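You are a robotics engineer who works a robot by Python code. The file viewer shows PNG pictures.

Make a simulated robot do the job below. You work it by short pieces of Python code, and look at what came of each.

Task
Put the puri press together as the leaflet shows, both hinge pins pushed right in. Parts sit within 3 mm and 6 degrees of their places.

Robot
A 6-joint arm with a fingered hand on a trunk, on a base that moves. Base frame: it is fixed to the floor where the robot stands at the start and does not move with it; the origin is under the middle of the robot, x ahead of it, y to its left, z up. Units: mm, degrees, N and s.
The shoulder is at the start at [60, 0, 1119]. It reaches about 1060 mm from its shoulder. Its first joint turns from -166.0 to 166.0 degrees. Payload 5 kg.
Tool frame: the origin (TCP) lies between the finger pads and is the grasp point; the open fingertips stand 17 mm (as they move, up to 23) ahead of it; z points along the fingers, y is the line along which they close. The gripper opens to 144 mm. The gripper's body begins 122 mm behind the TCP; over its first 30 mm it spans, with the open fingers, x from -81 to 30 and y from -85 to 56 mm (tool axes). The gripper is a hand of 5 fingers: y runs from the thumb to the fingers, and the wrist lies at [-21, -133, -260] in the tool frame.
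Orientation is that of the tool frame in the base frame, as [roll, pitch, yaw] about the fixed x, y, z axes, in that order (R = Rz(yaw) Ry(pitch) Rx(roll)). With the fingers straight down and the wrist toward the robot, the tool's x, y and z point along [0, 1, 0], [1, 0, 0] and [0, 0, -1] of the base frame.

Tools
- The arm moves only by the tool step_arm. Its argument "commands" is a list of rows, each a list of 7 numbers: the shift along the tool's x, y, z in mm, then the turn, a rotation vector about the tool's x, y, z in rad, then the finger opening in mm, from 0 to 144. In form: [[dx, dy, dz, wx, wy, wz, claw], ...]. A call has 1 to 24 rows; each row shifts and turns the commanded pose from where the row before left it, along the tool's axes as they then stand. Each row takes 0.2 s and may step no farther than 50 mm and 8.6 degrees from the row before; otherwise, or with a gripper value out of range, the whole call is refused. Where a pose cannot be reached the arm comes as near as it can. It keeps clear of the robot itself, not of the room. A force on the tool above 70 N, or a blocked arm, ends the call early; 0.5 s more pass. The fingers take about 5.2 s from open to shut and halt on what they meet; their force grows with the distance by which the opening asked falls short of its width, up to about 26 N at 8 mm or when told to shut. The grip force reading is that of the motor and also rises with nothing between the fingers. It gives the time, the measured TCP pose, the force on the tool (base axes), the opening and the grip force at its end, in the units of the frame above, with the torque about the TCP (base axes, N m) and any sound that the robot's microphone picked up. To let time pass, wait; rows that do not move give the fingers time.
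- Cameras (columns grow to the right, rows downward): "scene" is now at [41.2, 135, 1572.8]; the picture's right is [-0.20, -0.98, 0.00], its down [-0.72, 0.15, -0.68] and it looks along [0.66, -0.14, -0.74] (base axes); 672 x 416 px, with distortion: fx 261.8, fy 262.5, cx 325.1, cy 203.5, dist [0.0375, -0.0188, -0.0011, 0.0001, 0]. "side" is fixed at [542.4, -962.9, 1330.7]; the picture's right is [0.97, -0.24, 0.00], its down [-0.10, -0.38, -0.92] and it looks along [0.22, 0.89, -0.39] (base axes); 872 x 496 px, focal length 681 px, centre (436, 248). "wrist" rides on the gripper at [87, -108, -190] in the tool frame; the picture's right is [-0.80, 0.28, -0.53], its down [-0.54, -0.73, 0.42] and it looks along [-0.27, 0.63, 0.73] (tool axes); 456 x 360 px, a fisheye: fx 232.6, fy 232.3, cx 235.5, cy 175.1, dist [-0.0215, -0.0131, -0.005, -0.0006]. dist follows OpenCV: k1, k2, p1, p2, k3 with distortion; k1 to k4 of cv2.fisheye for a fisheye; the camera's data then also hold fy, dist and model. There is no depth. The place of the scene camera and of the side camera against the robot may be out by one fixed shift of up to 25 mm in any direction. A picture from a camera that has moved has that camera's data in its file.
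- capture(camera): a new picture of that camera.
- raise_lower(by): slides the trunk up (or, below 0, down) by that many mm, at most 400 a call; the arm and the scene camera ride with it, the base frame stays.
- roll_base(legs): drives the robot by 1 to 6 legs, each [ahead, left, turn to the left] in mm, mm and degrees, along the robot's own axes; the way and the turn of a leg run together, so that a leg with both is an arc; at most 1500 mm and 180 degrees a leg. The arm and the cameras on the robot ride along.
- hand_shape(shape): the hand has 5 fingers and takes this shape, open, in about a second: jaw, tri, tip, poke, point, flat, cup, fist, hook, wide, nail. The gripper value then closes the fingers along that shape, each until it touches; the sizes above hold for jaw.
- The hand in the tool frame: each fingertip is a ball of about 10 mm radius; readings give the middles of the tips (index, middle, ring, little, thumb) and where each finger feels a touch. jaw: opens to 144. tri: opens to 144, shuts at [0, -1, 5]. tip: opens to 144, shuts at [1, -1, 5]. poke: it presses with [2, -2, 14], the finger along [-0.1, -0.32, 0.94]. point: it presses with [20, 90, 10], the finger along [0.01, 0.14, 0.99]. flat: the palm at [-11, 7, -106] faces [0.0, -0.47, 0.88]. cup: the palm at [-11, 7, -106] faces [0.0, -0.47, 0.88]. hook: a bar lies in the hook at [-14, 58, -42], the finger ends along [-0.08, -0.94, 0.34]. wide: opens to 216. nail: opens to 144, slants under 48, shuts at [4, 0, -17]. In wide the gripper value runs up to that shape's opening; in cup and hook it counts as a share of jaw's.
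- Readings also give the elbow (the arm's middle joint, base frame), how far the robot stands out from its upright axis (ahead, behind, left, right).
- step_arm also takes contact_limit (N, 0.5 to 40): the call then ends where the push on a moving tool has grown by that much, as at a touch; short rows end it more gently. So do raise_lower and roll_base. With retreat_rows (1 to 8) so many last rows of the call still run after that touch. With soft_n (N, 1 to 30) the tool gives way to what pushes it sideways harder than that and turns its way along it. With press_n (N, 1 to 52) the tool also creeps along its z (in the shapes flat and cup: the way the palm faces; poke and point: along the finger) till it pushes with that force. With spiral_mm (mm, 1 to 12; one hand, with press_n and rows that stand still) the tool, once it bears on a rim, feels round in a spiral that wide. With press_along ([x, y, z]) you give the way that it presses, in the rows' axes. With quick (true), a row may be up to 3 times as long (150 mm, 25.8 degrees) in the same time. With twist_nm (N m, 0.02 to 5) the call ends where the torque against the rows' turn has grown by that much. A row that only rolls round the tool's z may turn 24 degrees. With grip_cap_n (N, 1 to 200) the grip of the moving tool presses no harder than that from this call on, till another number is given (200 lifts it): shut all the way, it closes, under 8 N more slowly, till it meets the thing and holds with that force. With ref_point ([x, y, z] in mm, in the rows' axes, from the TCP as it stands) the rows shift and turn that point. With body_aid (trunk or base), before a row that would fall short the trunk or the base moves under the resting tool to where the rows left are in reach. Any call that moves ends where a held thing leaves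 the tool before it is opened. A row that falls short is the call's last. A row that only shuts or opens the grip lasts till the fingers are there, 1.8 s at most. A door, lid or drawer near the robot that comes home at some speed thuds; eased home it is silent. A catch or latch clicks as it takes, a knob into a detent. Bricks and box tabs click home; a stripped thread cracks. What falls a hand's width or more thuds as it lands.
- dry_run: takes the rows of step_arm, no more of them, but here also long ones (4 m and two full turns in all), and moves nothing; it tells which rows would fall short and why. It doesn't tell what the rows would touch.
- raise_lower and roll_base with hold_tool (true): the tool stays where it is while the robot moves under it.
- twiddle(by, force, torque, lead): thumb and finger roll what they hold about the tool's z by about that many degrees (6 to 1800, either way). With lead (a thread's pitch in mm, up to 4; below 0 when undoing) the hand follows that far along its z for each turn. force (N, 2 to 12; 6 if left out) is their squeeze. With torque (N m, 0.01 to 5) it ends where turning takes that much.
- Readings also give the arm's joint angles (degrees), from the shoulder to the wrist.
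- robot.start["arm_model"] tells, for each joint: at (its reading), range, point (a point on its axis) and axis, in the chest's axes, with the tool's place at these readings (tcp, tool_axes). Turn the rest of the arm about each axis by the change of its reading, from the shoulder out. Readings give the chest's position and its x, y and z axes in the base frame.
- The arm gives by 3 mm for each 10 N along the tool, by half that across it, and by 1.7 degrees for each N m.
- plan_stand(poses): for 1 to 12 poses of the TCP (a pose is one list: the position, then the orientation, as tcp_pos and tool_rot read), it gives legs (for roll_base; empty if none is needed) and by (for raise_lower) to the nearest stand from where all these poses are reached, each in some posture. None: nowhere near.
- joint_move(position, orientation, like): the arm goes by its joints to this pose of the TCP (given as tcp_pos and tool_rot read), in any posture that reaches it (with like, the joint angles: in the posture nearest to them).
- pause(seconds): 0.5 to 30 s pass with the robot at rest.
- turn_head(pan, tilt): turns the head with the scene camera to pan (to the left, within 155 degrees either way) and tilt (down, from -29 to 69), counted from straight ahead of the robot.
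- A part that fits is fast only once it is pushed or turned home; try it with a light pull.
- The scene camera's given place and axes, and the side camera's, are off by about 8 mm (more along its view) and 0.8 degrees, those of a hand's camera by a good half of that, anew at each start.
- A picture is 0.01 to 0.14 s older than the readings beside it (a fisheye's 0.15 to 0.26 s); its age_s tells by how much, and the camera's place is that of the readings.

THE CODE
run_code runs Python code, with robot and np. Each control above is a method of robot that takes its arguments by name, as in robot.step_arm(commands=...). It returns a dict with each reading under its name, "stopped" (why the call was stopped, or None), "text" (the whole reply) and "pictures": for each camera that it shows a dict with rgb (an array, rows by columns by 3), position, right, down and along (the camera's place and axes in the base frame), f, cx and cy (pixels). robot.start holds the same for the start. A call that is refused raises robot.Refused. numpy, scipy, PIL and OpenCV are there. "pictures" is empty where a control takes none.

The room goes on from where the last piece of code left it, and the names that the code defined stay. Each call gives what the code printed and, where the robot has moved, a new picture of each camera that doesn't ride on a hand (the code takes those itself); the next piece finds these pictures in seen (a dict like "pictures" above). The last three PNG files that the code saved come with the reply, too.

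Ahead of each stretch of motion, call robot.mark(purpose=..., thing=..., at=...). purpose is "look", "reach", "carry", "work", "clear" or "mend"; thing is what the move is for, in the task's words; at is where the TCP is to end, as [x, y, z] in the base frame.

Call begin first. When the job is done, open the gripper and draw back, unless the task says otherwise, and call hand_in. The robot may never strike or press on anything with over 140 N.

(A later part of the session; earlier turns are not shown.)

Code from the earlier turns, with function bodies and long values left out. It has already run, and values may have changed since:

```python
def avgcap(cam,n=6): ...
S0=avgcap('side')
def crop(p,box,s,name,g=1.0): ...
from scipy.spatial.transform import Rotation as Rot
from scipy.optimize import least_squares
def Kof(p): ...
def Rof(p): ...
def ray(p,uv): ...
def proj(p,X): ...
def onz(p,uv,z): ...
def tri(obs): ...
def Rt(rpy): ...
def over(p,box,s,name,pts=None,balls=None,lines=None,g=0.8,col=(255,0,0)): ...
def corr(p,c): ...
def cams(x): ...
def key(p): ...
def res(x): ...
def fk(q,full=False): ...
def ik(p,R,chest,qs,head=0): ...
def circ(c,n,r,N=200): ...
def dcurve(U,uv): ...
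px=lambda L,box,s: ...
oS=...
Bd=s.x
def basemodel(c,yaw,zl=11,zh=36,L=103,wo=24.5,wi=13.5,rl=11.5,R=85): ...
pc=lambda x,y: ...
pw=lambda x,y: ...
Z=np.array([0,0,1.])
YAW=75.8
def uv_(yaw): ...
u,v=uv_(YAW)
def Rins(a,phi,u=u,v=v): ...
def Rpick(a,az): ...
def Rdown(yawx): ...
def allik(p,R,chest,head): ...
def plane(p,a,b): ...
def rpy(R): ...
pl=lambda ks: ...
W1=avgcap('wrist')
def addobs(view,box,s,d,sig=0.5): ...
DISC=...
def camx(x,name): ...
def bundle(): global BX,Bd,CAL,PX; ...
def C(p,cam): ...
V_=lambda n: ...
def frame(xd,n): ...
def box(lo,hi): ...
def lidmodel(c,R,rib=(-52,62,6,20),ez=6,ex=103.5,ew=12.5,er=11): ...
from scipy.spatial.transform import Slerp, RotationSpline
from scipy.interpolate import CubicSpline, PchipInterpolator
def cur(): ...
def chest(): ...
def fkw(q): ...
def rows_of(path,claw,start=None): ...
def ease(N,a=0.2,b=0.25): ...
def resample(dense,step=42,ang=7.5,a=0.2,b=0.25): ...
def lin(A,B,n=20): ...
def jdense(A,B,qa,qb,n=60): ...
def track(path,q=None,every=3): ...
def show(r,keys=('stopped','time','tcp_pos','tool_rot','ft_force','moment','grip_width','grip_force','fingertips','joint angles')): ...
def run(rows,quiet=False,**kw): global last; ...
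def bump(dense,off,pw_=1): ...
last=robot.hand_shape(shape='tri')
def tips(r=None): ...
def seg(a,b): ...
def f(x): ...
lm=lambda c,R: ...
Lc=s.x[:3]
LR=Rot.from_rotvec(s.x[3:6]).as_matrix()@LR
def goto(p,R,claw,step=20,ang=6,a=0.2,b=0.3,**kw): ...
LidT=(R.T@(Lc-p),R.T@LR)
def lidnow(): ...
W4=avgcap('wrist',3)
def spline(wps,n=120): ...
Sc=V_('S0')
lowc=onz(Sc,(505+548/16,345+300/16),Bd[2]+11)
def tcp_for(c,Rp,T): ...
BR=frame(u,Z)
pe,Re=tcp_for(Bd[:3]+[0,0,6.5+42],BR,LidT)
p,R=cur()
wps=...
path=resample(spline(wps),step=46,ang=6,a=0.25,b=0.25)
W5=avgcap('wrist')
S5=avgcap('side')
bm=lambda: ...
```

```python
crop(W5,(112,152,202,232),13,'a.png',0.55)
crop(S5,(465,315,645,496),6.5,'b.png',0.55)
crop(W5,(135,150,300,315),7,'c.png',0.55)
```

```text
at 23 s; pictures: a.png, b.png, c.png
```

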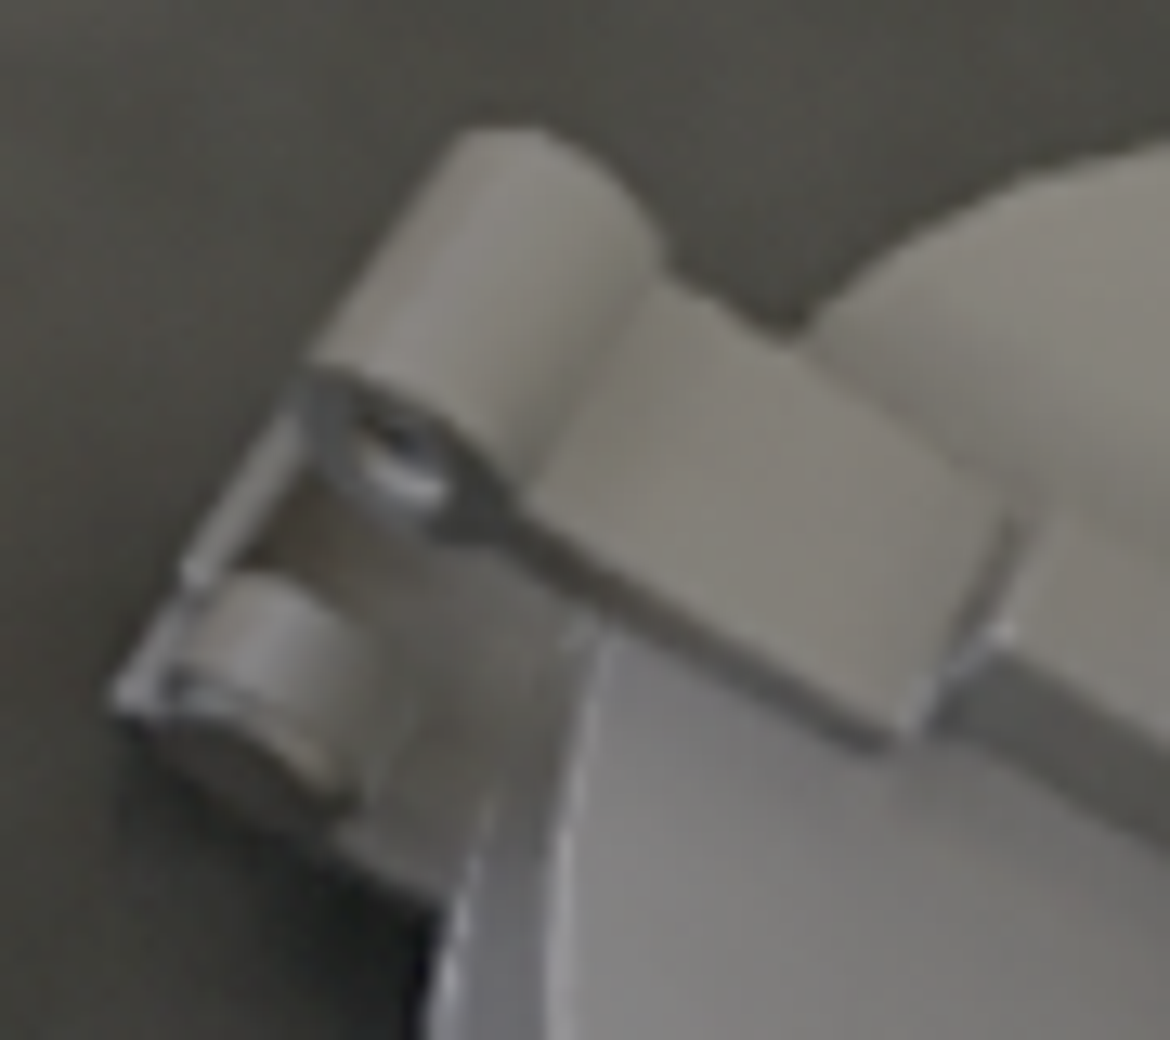

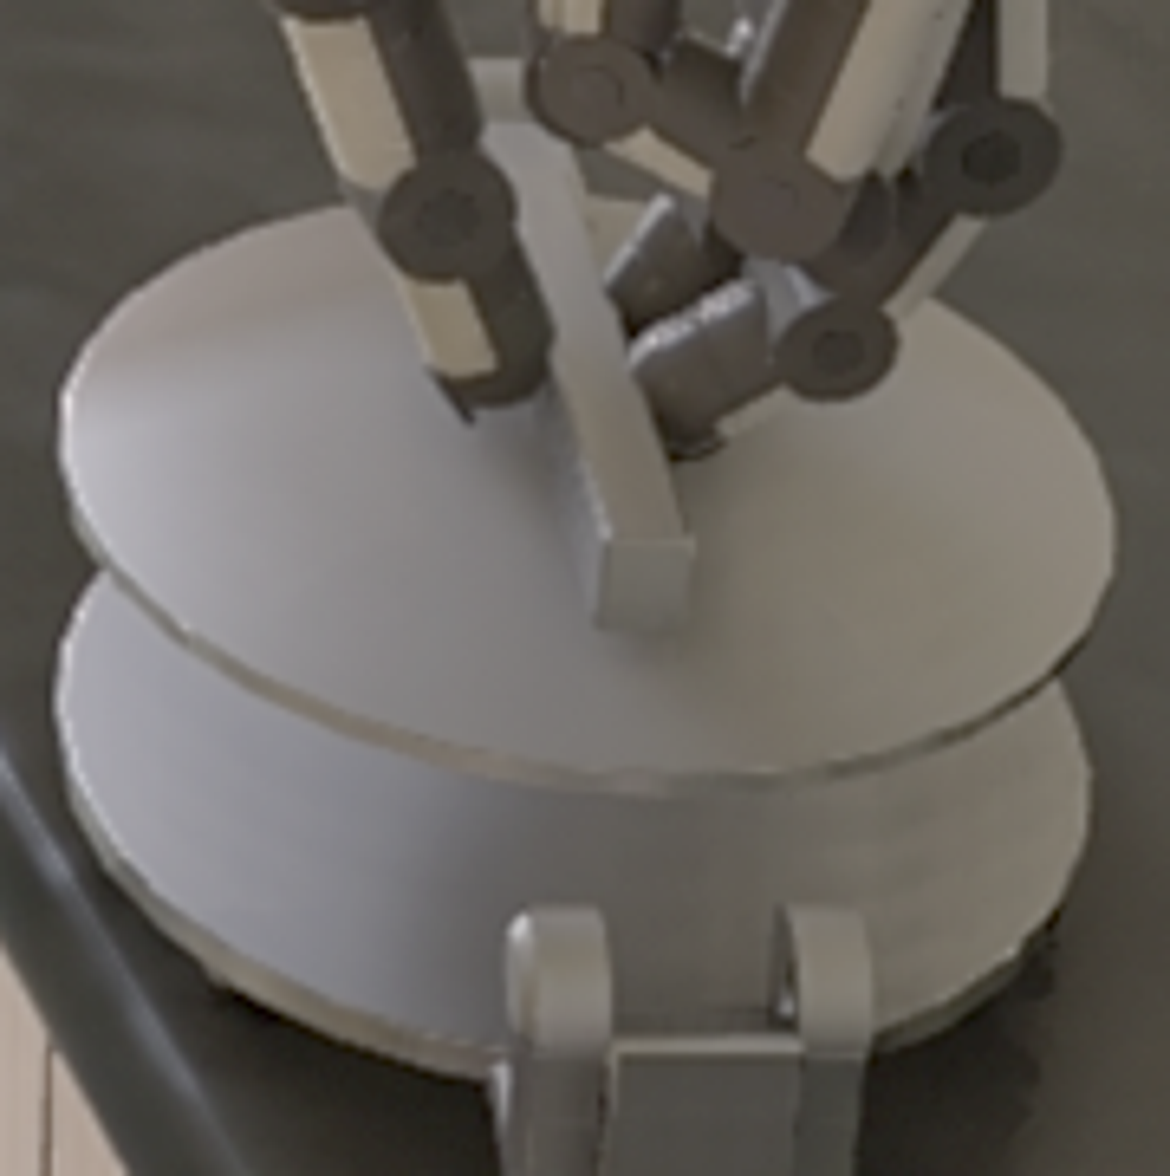

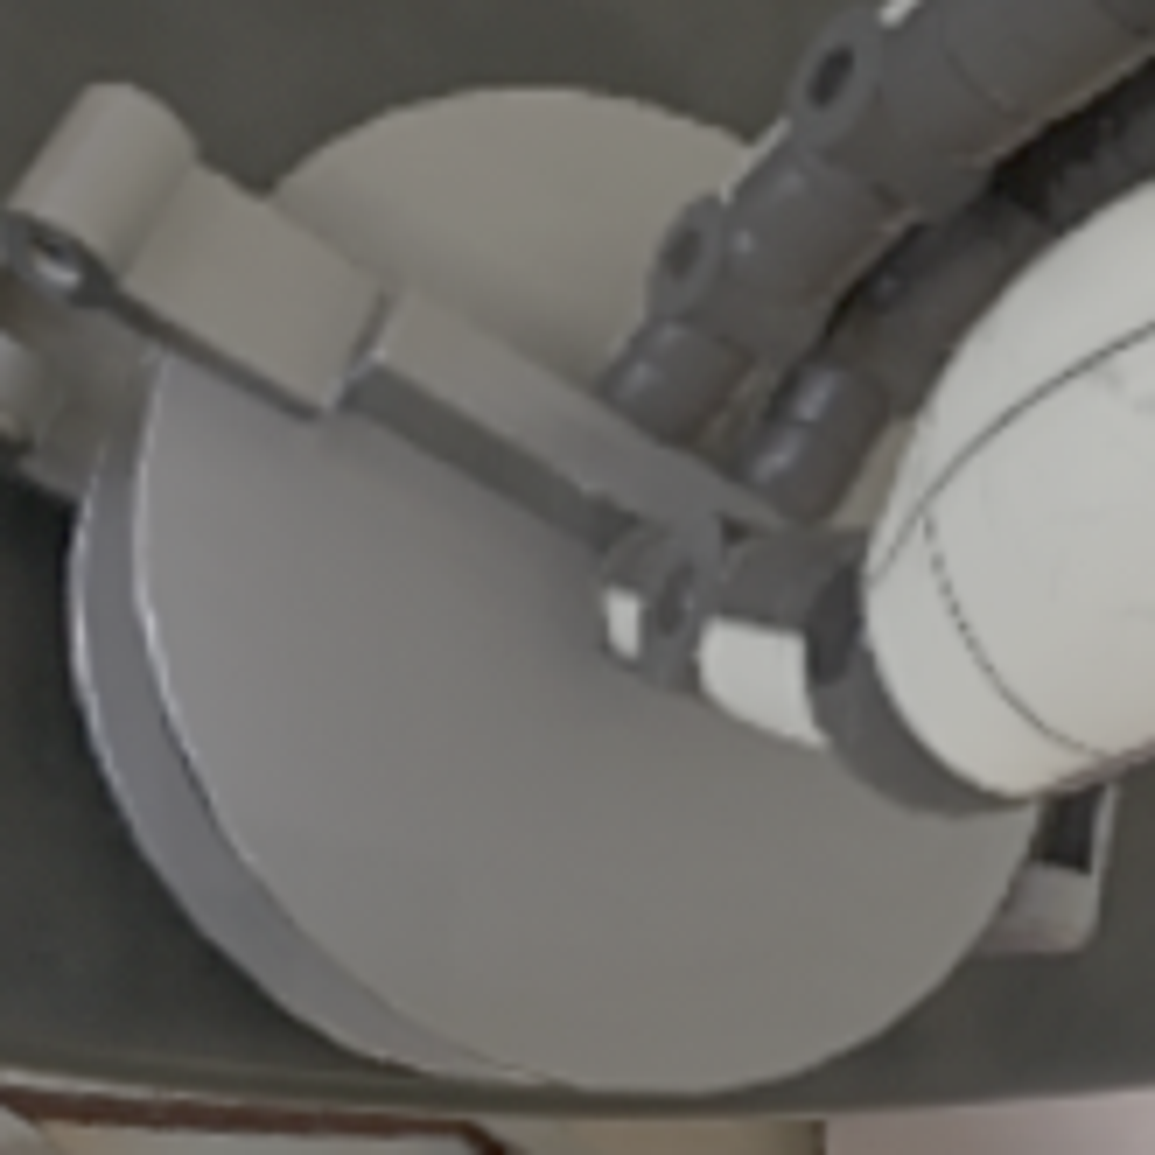

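```python
def udist(U,uv): return dcurve(U,uv)
s5=C(S5,'side'); w5=C(W5,'wrist')
rS=px([(340,203),(250,228),(170,270),(100,328),(65,395),(62,450),(85,520),(130,580),(185,633),(260,677),(360,718),(480,752),(620,772),(760,772),(880,757),(980,714),(1060,660),(1108,585),(1115,520),(1085,435),(1020,360),(935,300),(620,197)],(465,315),6.5)
rW=px([(275,190),(340,137),(440,98),(540,87),(650,105),(745,148),(163,360),(140,470),(138,570),(165,690),(230,848),(330,972),(450,1053),(570,1084),(700,1089),(820,1066),(920,1010),(1000,915),(1035,820)],(135,150),7)
eF=px([(465,132),(535,130),(600,172),(650,230)],(112,152),13); eN=px([(315,365),(380,383),(450,430),(510,490),(450,545),(330,470)],(112,152),13); eH=px((405,462),(112,152),13)
ribE=px([(608,538),(693,538)],(465,315),6.5); ribS=px([(610,300),(650,420),(688,530)],(465,315),6.5); ribW=px([(385,362),(490,430),(590,493)],(135,150),7)
c0,R0_=lidnow()
def f(x):
    c=x[:3]; R=R0_@Rot.from_rotvec(x[3:6]).as_matrix(); T=lambda L:c+np.array(L)@R.T
    rad,ex,ez,ew,er,rw,rh,re=x[6:]
    return np.concatenate([dcurve(proj(s5,T(circ([0,0,0],Z,rad))),rS),dcurve(proj(w5,T(circ([0,0,0],Z,rad))),rW),
      dcurve(proj(w5,T(circ([ex,-ew,ez],[0,1,0],er))),eF),dcurve(proj(w5,T(circ([ex,ew,ez],[0,1,0],er))),eN),proj(w5,T([ex,ew,ez]))-eH,
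      (proj(s5,T([[re,rw,rh],[re,-rw,rh]]))-ribE).ravel(),dcurve(proj(s5,T(seg([-60,-rw,rh],[70,-rw,rh]))),ribS),dcurve(proj(w5,T(seg([-60,rw,rh],[70,rw,rh]))),ribW)])
s=least_squares(f,np.r_[c0,0,0,0,85,105,4,12.7,10.5,6.5,20,-52],x_scale=np.r_[1,1,1,.01,.01,.01,np.ones(8)]); print(s.x,np.degrees(s.x[3:6]),np.std(s.fun))
c5=s.x[:3]; R5=R0_@Rot.from_rotvec(s.x[3:6]).as_matrix(); LQ=s.x[6:]
print('lid in base frame',(c5-Bd[:3])@BR,Rot.from_matrix(BR.T@R5).as_euler('xyz',degrees=True),'eye',(c5+R5@[LQ[1],0,LQ[2]]-Bd[:3])@BR)
lm=lambda c,R:lidmodel(c,R,(LQ[7],60,LQ[5],LQ[6]),LQ[2],LQ[1],LQ[3],LQ[4])
bm=lambda:basemodel(Bd[:3],YAW,zl=10.5,zh=31,L=103.5,wo=24,wi=13.5,rl=10.5)
over(w5,(112,152,202,232),13,'a.png',lines=lm(c5,R5)+bm(),g=0.55)
over(C(S0,'side'),(505,345,575,395),16,'b.png',lines=bm(),g=0.6)
over(s5,(465,315,645,496),6.5,'c.png',lines=lm(c5,R5)+bm(),g=0.55)
```

```text
[ 824.28 -412.45  921.88    0.02    0.03    0.03   85.3   104.17    7.42   12.65    9.86    6.83   19.19  -53.11] [1.22 1.58 1.53] 0.7240163506009841
lid in base frame [ 0.69  1.57 50.8 ] [1.25 1.69 1.37] eye [105.01   3.91  55.15]
at 23 s; pictures: a.png, b.png, c.png
```

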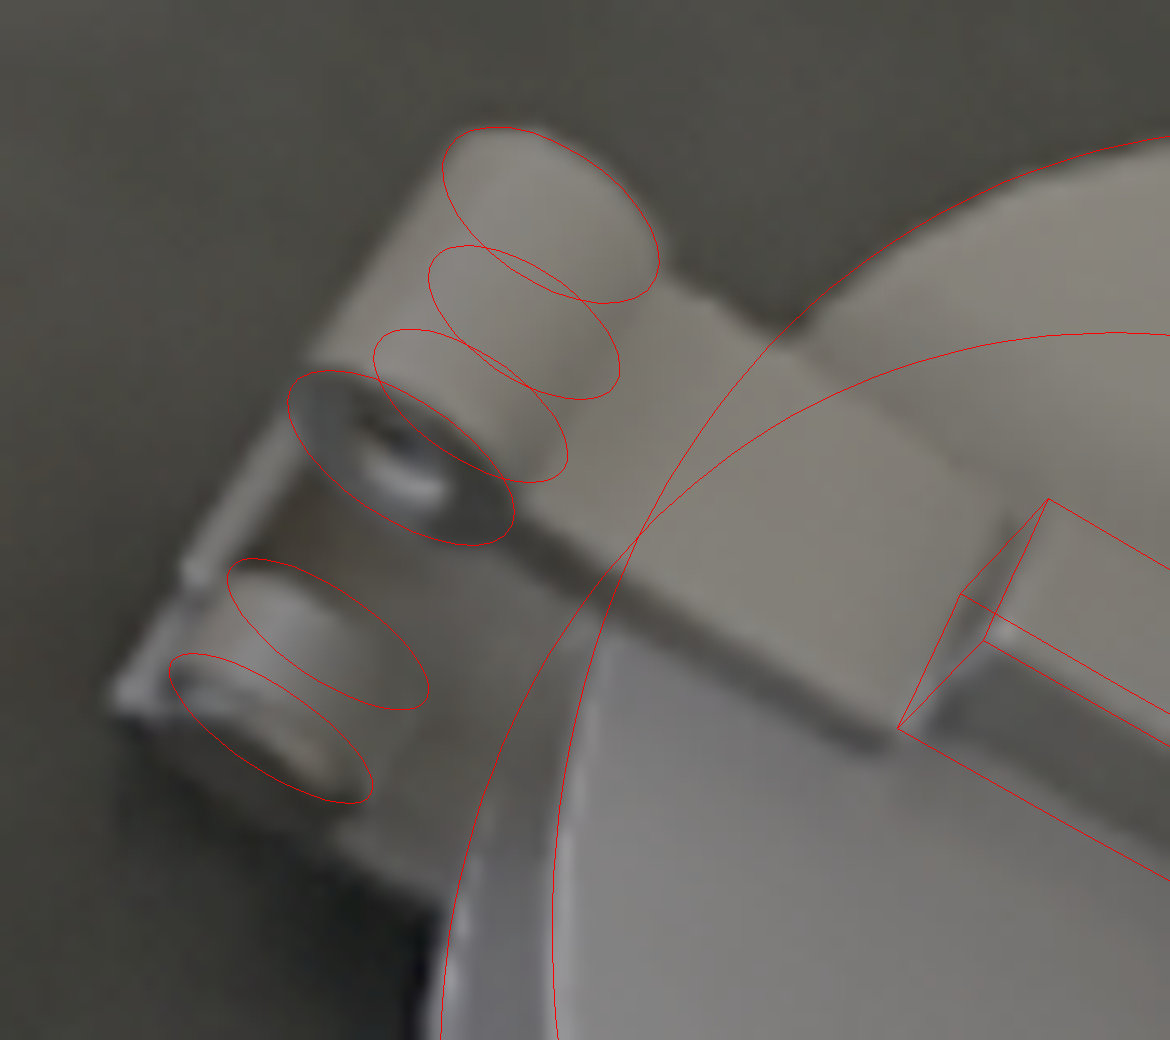

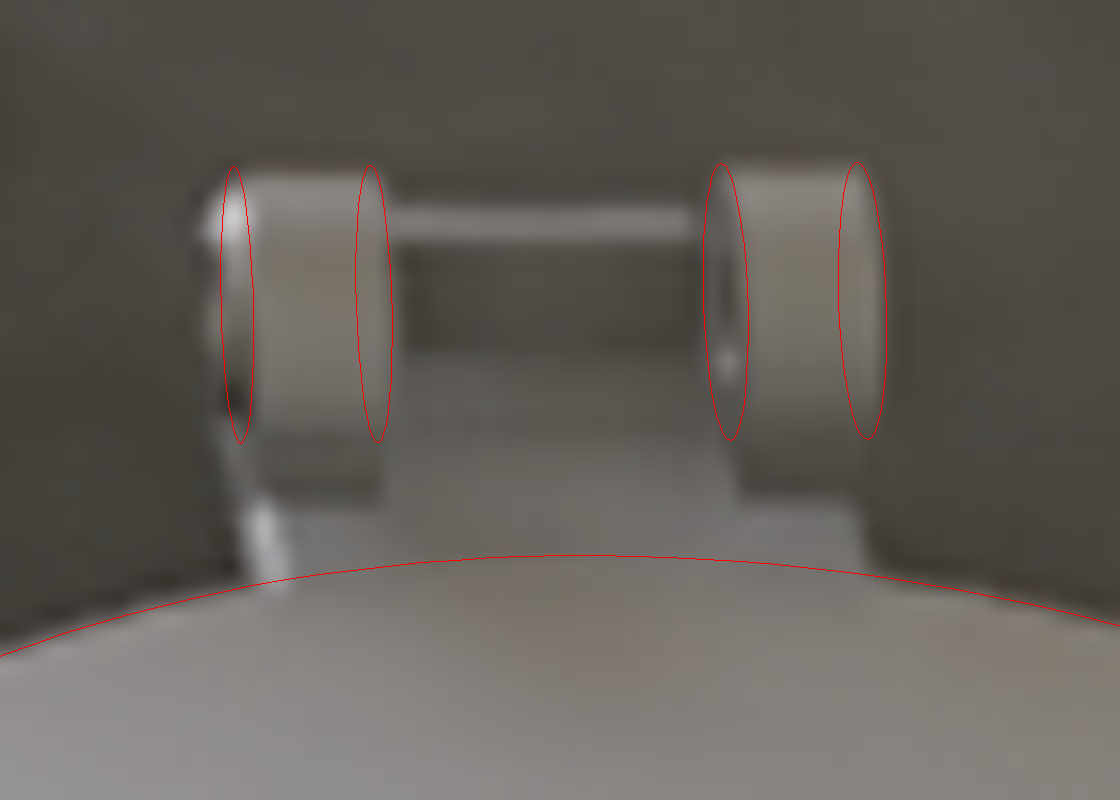

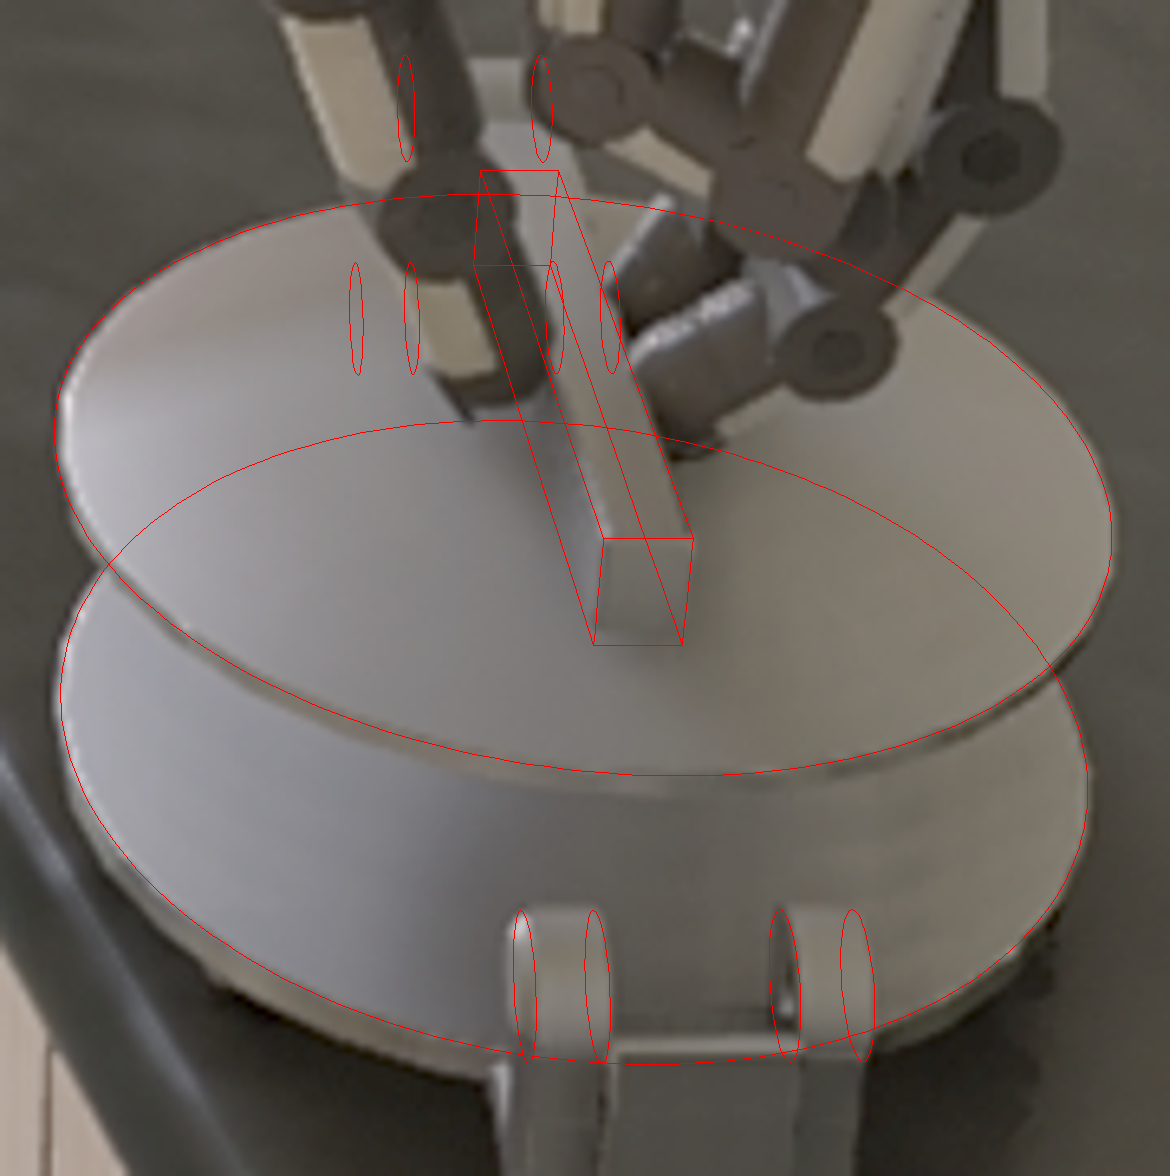

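```python
bW=px([(97,465),(74,560),(76,660),(108,775),(168,880),(248,982),(338,1047),(420,1076)],(135,150),7)
lugI=px([(235,572),(290,578),(335,615),(372,660)],(112,152),13); lugO=px([(175,672),(225,675),(290,722),(345,780)],(112,152),13)
s0=C(S0,'side'); w1=C(W1,'wrist')
lowS=[(-24,(252,330)),(-13.5,(396,300)),(13.5,(748,330)),(13.5,(703,290)),(24,(882,300))]
hiS=[(-24,(540,1000)),(-13.5,(611,990)),(13.5,(800,990)),(24,(872,990))]
def f(x):
    c=x[:3]; u_,v_=uv_(x[3]); L,zl,zh=x[4:7]; rl=10
    r=[dcurve(proj(s0,circ(c,Z,85.3)),oS),dcurve(proj(w5,circ(c,Z,85.3)),bW),0.5*dcurve(proj(w1,circ(c,Z,85.3)),DISC[2][1]),
       dcurve(proj(w5,circ(c+L*u_-13.5*v_+zl*Z,v_,rl)),lugI),dcurve(proj(w5,circ(c+L*u_-24*v_+zl*Z,v_,rl)),lugO)]
    for w,q in lowS: r.append(2*dcurve(proj(s0,circ(c+L*u_+w*v_+zl*Z,v_,rl)),[px(q,(505,345),16)]))
    for w,q in hiS: r.append(2*dcurve(proj(s0,circ(c-L*u_+w*v_+zh*Z,v_,rl)),[px(q,(465,315),6.5)]))
    r.append([2*(proj(s0,circ(c+L*u_-19*v_+zl*Z,v_,rl))[:,1].min()-(345+173/16)),2*(proj(s0,circ(c-L*u_-19*v_+zh*Z,v_,rl))[:,1].min()-(315+908/6.5)),(L-104)/.5])
    return np.concatenate(r)
s=least_squares(f,np.r_[Bd[:3],YAW,104,10.5,31]); print(s.x,s.fun.round(1))
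Bc=s.x[:3].copy(); YAW=s.x[3]; u,v=uv_(YAW); BR=frame(u,Z); BL,ZL,ZH=s.x[4:7]
print('lid in base frame',(c5-Bc)@BR,Rot.from_matrix(BR.T@R5).as_euler('xyz',degrees=True),'eye',(c5+R5@[LQ[1],0,LQ[2]]-Bc)@BR)
bm=lambda:basemodel(Bc,YAW,zl=ZL,zh=ZH,L=BL,wo=24,wi=13.5,rl=10)
over(w5,(112,152,202,232),13,'a.png',lines=bm(),g=0.55)
```

```text
[ 825.43 -413.35  870.89   75.84  104.07    9.54   32.76] [ 0.2 -0.3 -0.4  0.5  0.4 -0.  -0.6  0.1  0.1  0.7  0.4  0.3 -0.5 -0.3 -0.6 -0.8 -0.2 -1.  -0.   0.4  0.4  0.2  1.9  2.8  2.5 -0.2 -0.2 -0.1 -0.
  0.   0.1  0.2  0.   0.  -0.   0.   0.   0.2  0.2  0.  -0.   0.3  0.2  1.   1.8  0.7  0.4  1.   0.9 -0.6 -1.4 -0.9  0.6 -0.5 -1.2 -0.4  0.1  0.7
  0.9 -0.   0.1]
lid in base frame [ 0.59  1.34 50.99] [1.25 1.69 1.33] eye [104.91   3.6   55.34]
at 23 s; pictures: a.png
```

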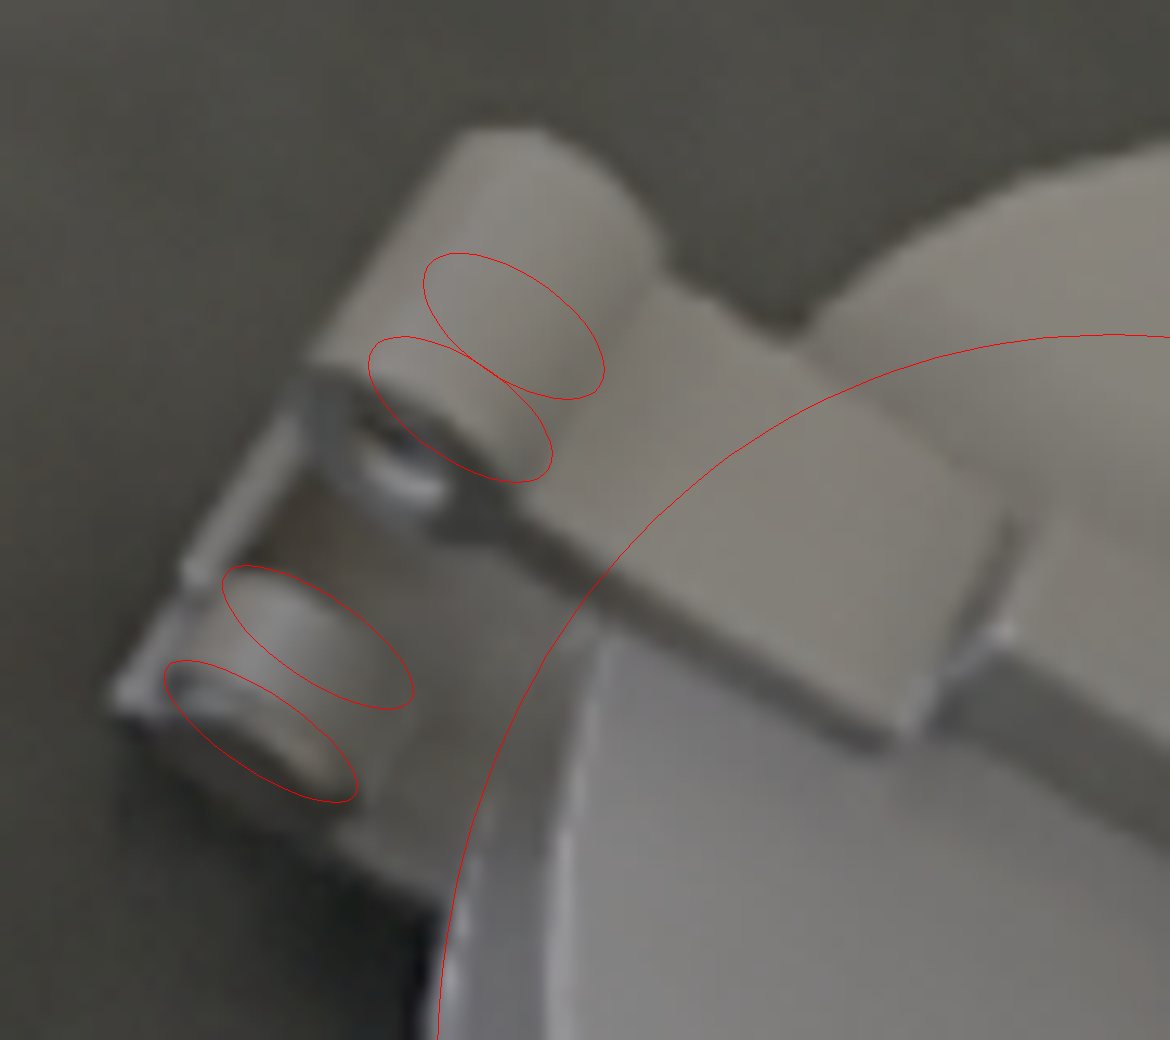

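```python
R5c=R5@Rot.from_euler('z',-0.2,degrees=True).as_matrix()
p,R=cur(); LidT=(R.T@(c5-p),R.T@R5c); LQ[2]=6.5
goto(*tcp_for(Bc+BR@[-0.5,0,26],BR,LidT),0,step=8)
W6=avgcap('wrist'); S6=avgcap('side'); w6=C(W6,'wrist'); s6=C(S6,'side')
over(w6,(112,142,202,222),13,'a.png',lines=lm(*lidnow())+bm(),g=0.55)
crop(w6,(112,142,202,222),13,'b.png',0.55)
over(s6,(465,315,645,496),6.5,'c.png',lines=lm(*lidnow()),g=0.55)
c,R=lidnow(); print((c-Bc)@BR,Rot.from_matrix(BR.T@R).as_euler('xyz',degrees=True),(c+R@[LQ[1],0,LQ[2]]-Bc)@BR)
```

```text
stopped: None
time: 23.8
tcp_pos: [827.0, -408.7, 917.0]
tool_rot: [178.6, -1.4, 74.8]
ft_force: [0.1, 0.3, -5.6]
moment: [0.0, -0.03, -0.01]
grip_width: 6.6
grip_force: 26.2
shape: tri
fingertips: [[13.1, 12.8, 6.4], [-11.6, 12.9, 4.7], [-36.2, -6.3, -93.1], [-51.7, -8.3, -100.2], [-0.5, -16.3, 3.5]]
touch: [[13.4, 5.9, 6.1], [-11.7, 6.2, 5.1], -, -, [0.6, -8.2, 5.2]]
joint angles: [28.1, 14.6, 0.0, 123.1, 58.9, 30.0, -102.8]
joints allow a turn about the tool's z of: [20.0, -90.0]
[-1.65 -0.32 25.18] [0.01 0.01 0.1 ] [102.52  -0.14  31.65]
at 24 s; pictures: scene, side, a.png, b.png, c.png
```

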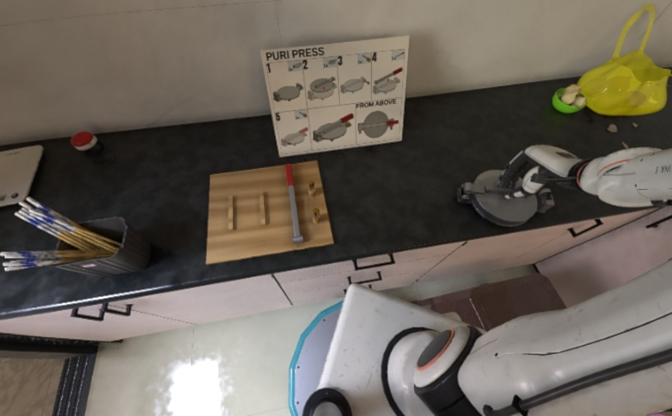

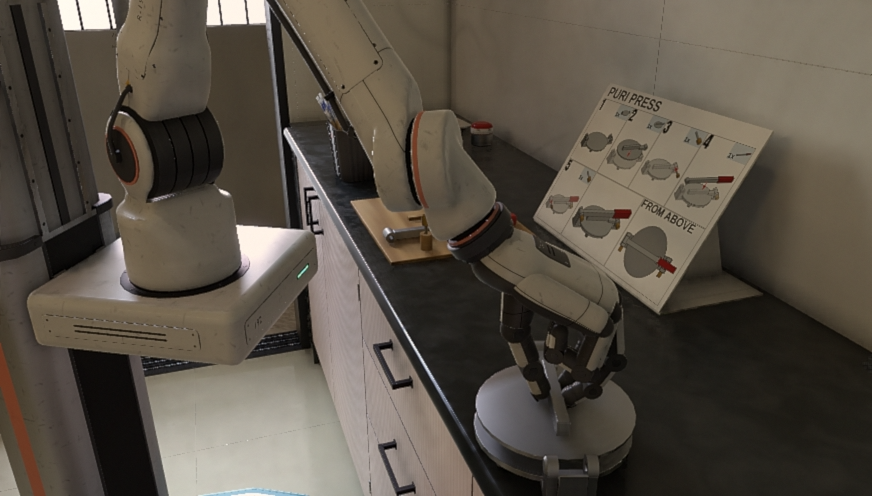

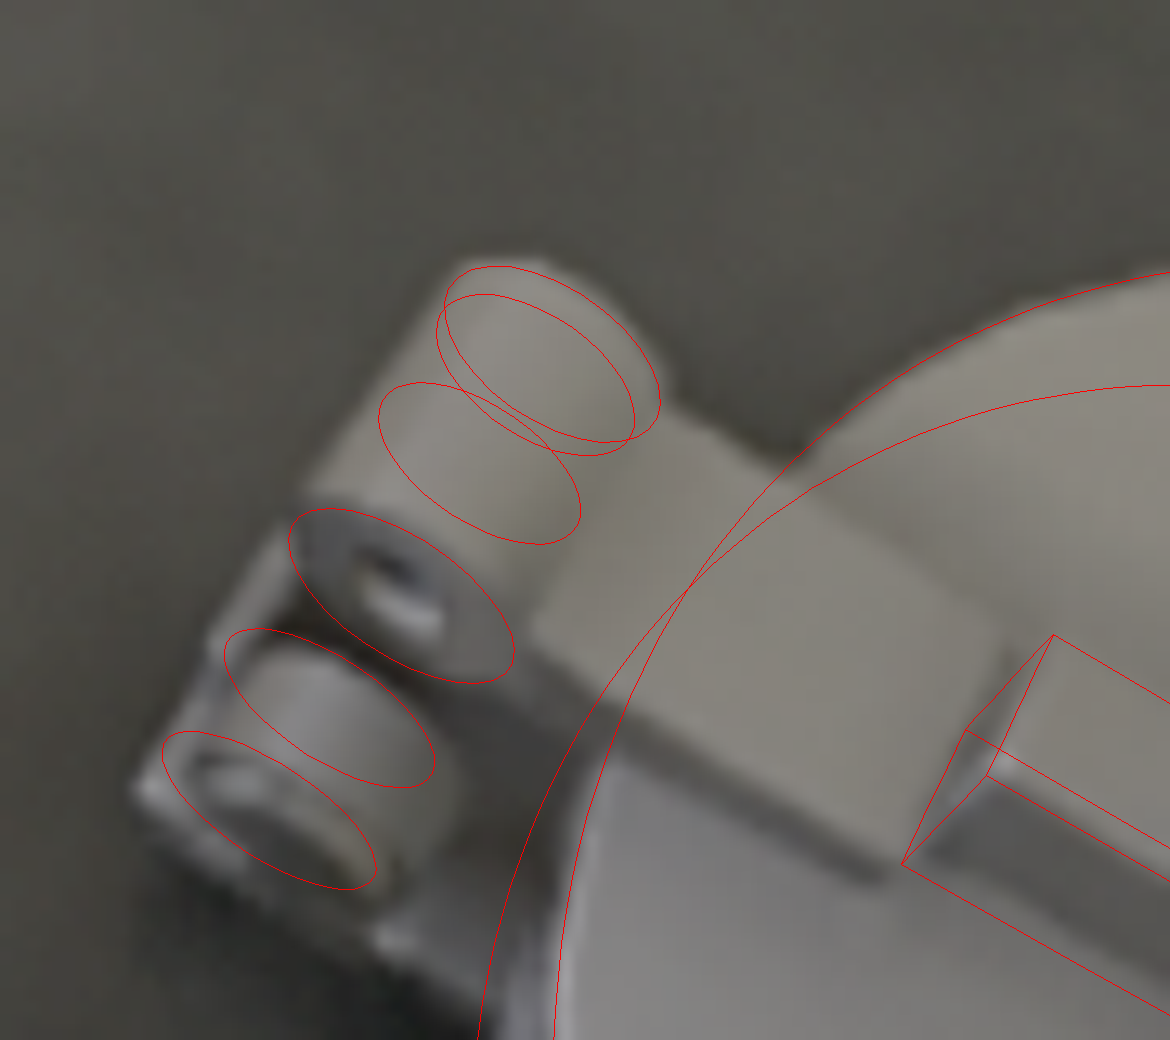

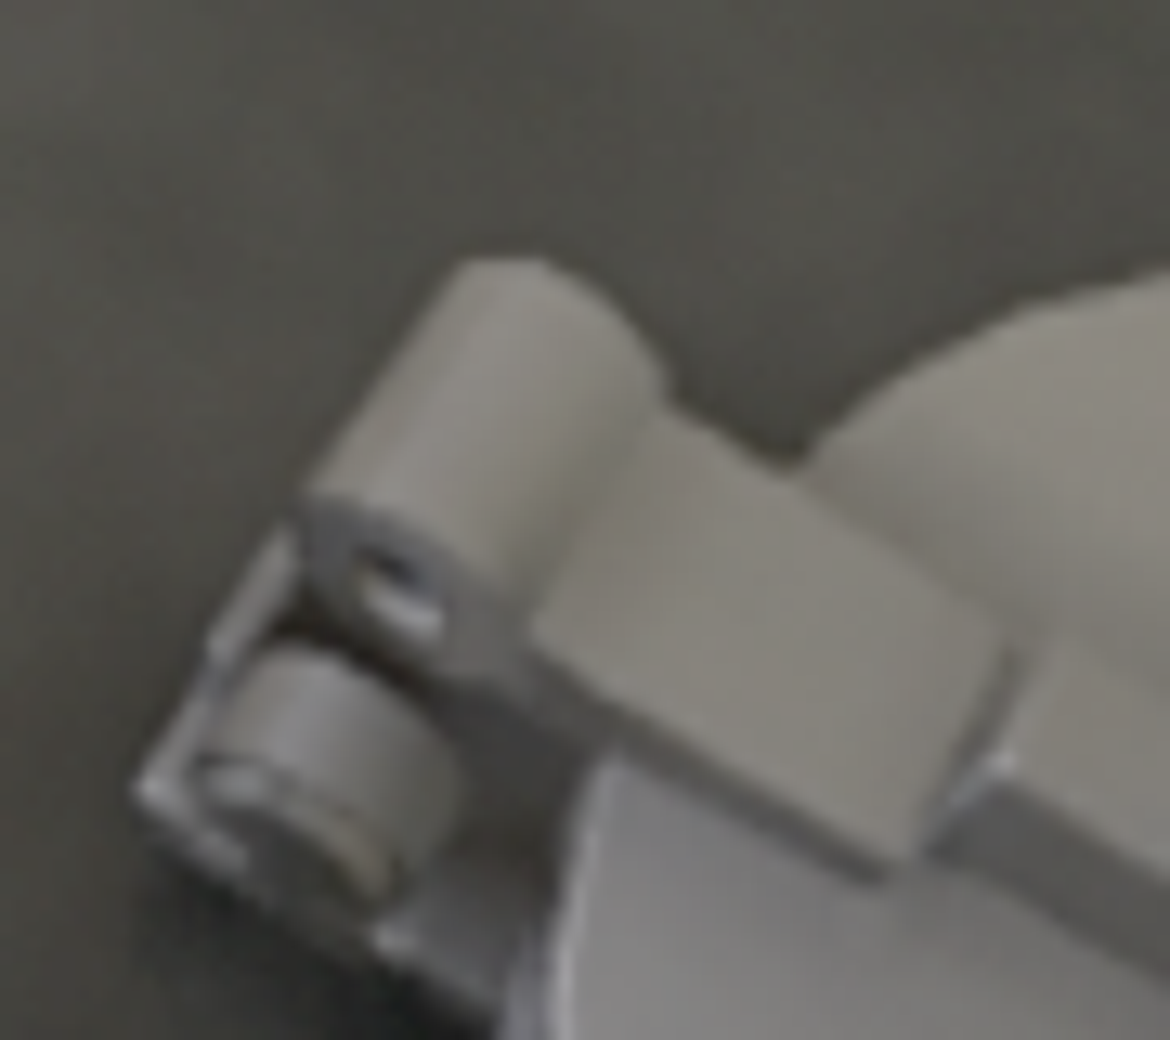

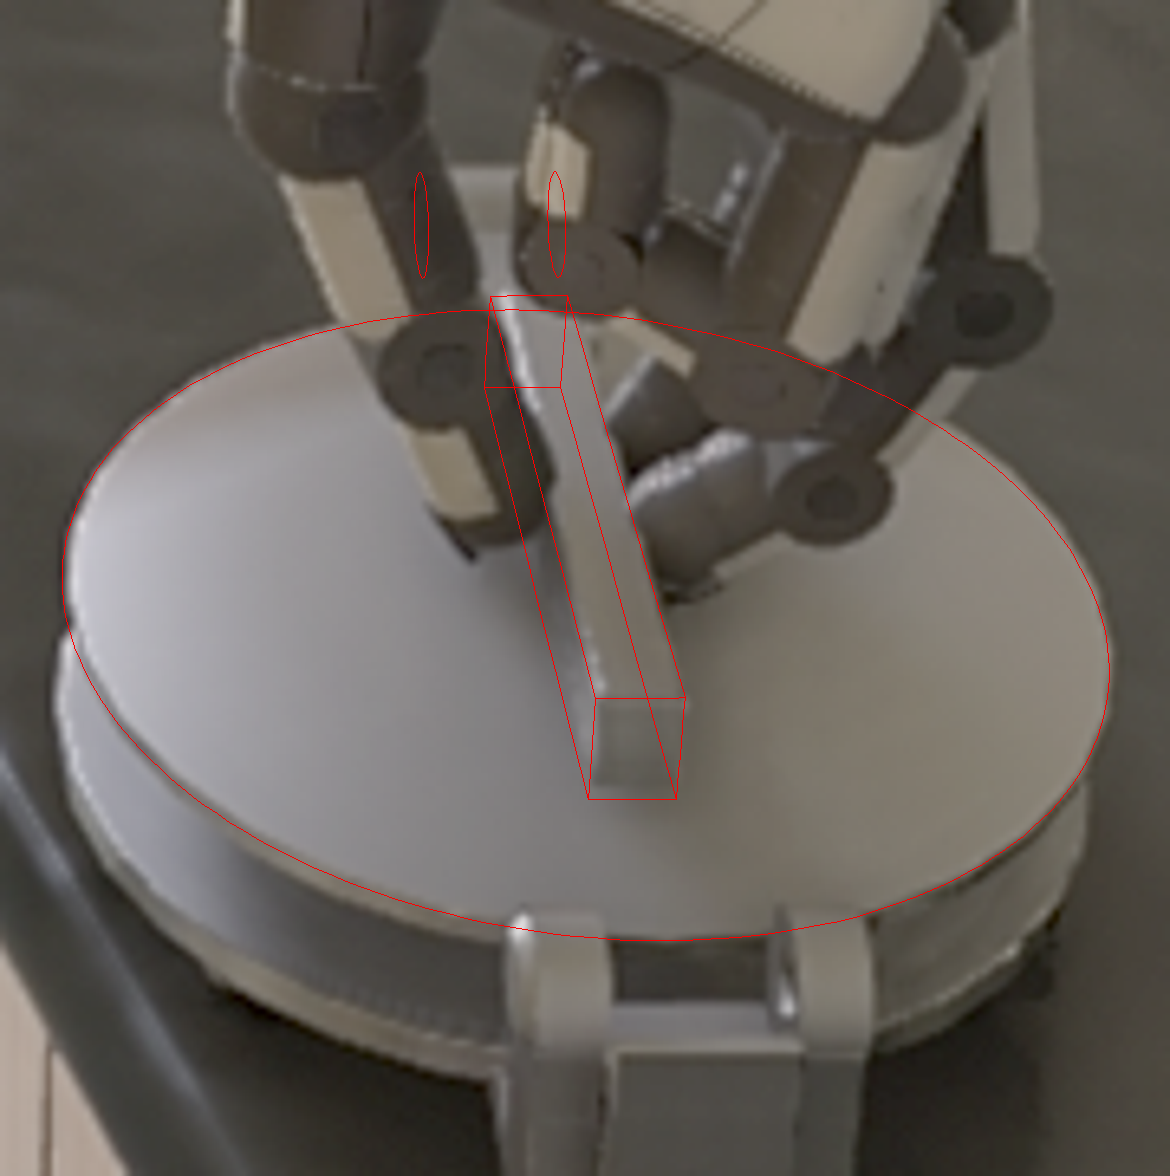

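```python
def rel(ds,claw,**kw):
    R=cur()[1]; claw=np.broadcast_to(claw,len(ds))
    return run([[float(x) for x in np.r_[R.T@np.array(d,float),0,0,0,g]] for d,g in zip(ds,claw)],**kw)
rel([-1.0*v-1.0*u-0.8*Z]+[-1.5*Z]*16,0,contact_limit=3.5)
def look_lid():
    global W6,S6,w6,s6
    W6=avgcap('wrist'); S6=avgcap('side'); w6=C(W6,'wrist'); s6=C(S6,'side')
    over(w6,(112,142,202,222),13,'a.png',lines=lm(*lidnow())+bm(),g=0.55)
    crop(w6,(112,142,202,222),13,'b.png',0.55)
    over(s6,(465,315,645,496),6.5,'c.png',lines=bm(),g=0.55)
    c,R=lidnow(); print((c-Bc)@BR,Rot.from_matrix(BR.T@R).as_euler('xyz',degrees=True),(c+R@[LQ[1],0,LQ[2]]-Bc)@BR)
look_lid()
```

```text
stopped: stopped in row 16: the force on the tool changed by as much as was asked; the commanded pose now lies on the row's line, as far along as the tool got
time: 27.4
tcp_pos: [825.8, -408.3, 897.7]
tool_rot: [178.7, -1.4, 74.8]
ft_force: [-0.5, -1.9, -2.9]
moment: [-0.02, 0.04, -0.04]
grip_width: 6.1
grip_force: 26.2
shape: tri
fingertips: [[13.1, 12.8, 6.4], [-12.1, 13.9, 4.5], [-36.2, -6.3, -93.1], [-51.7, -8.3, -100.2], [-0.5, -16.3, 3.5]]
touch: [[13.3, 5.5, 5.7], [-11.8, 6.3, 5.2], -, -, [0.6, -8.3, 5.1]]
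joint angles: [28.1, 16.8, 0.0, 123.6, 64.7, 28.7, -108.5]
joints allow a turn about the tool's z of: [30.0, -90.0]
stopped in row 16: the force on the tool changed by as much as was asked; the commanded pose now lies on the row's line, as far along as the tool got
[-1.55  0.98  5.88] [0.11 0.01 0.1 ] [102.62   1.15  12.36]
at 27 s; pictures: scene, side, a.png, b.png, c.png
```

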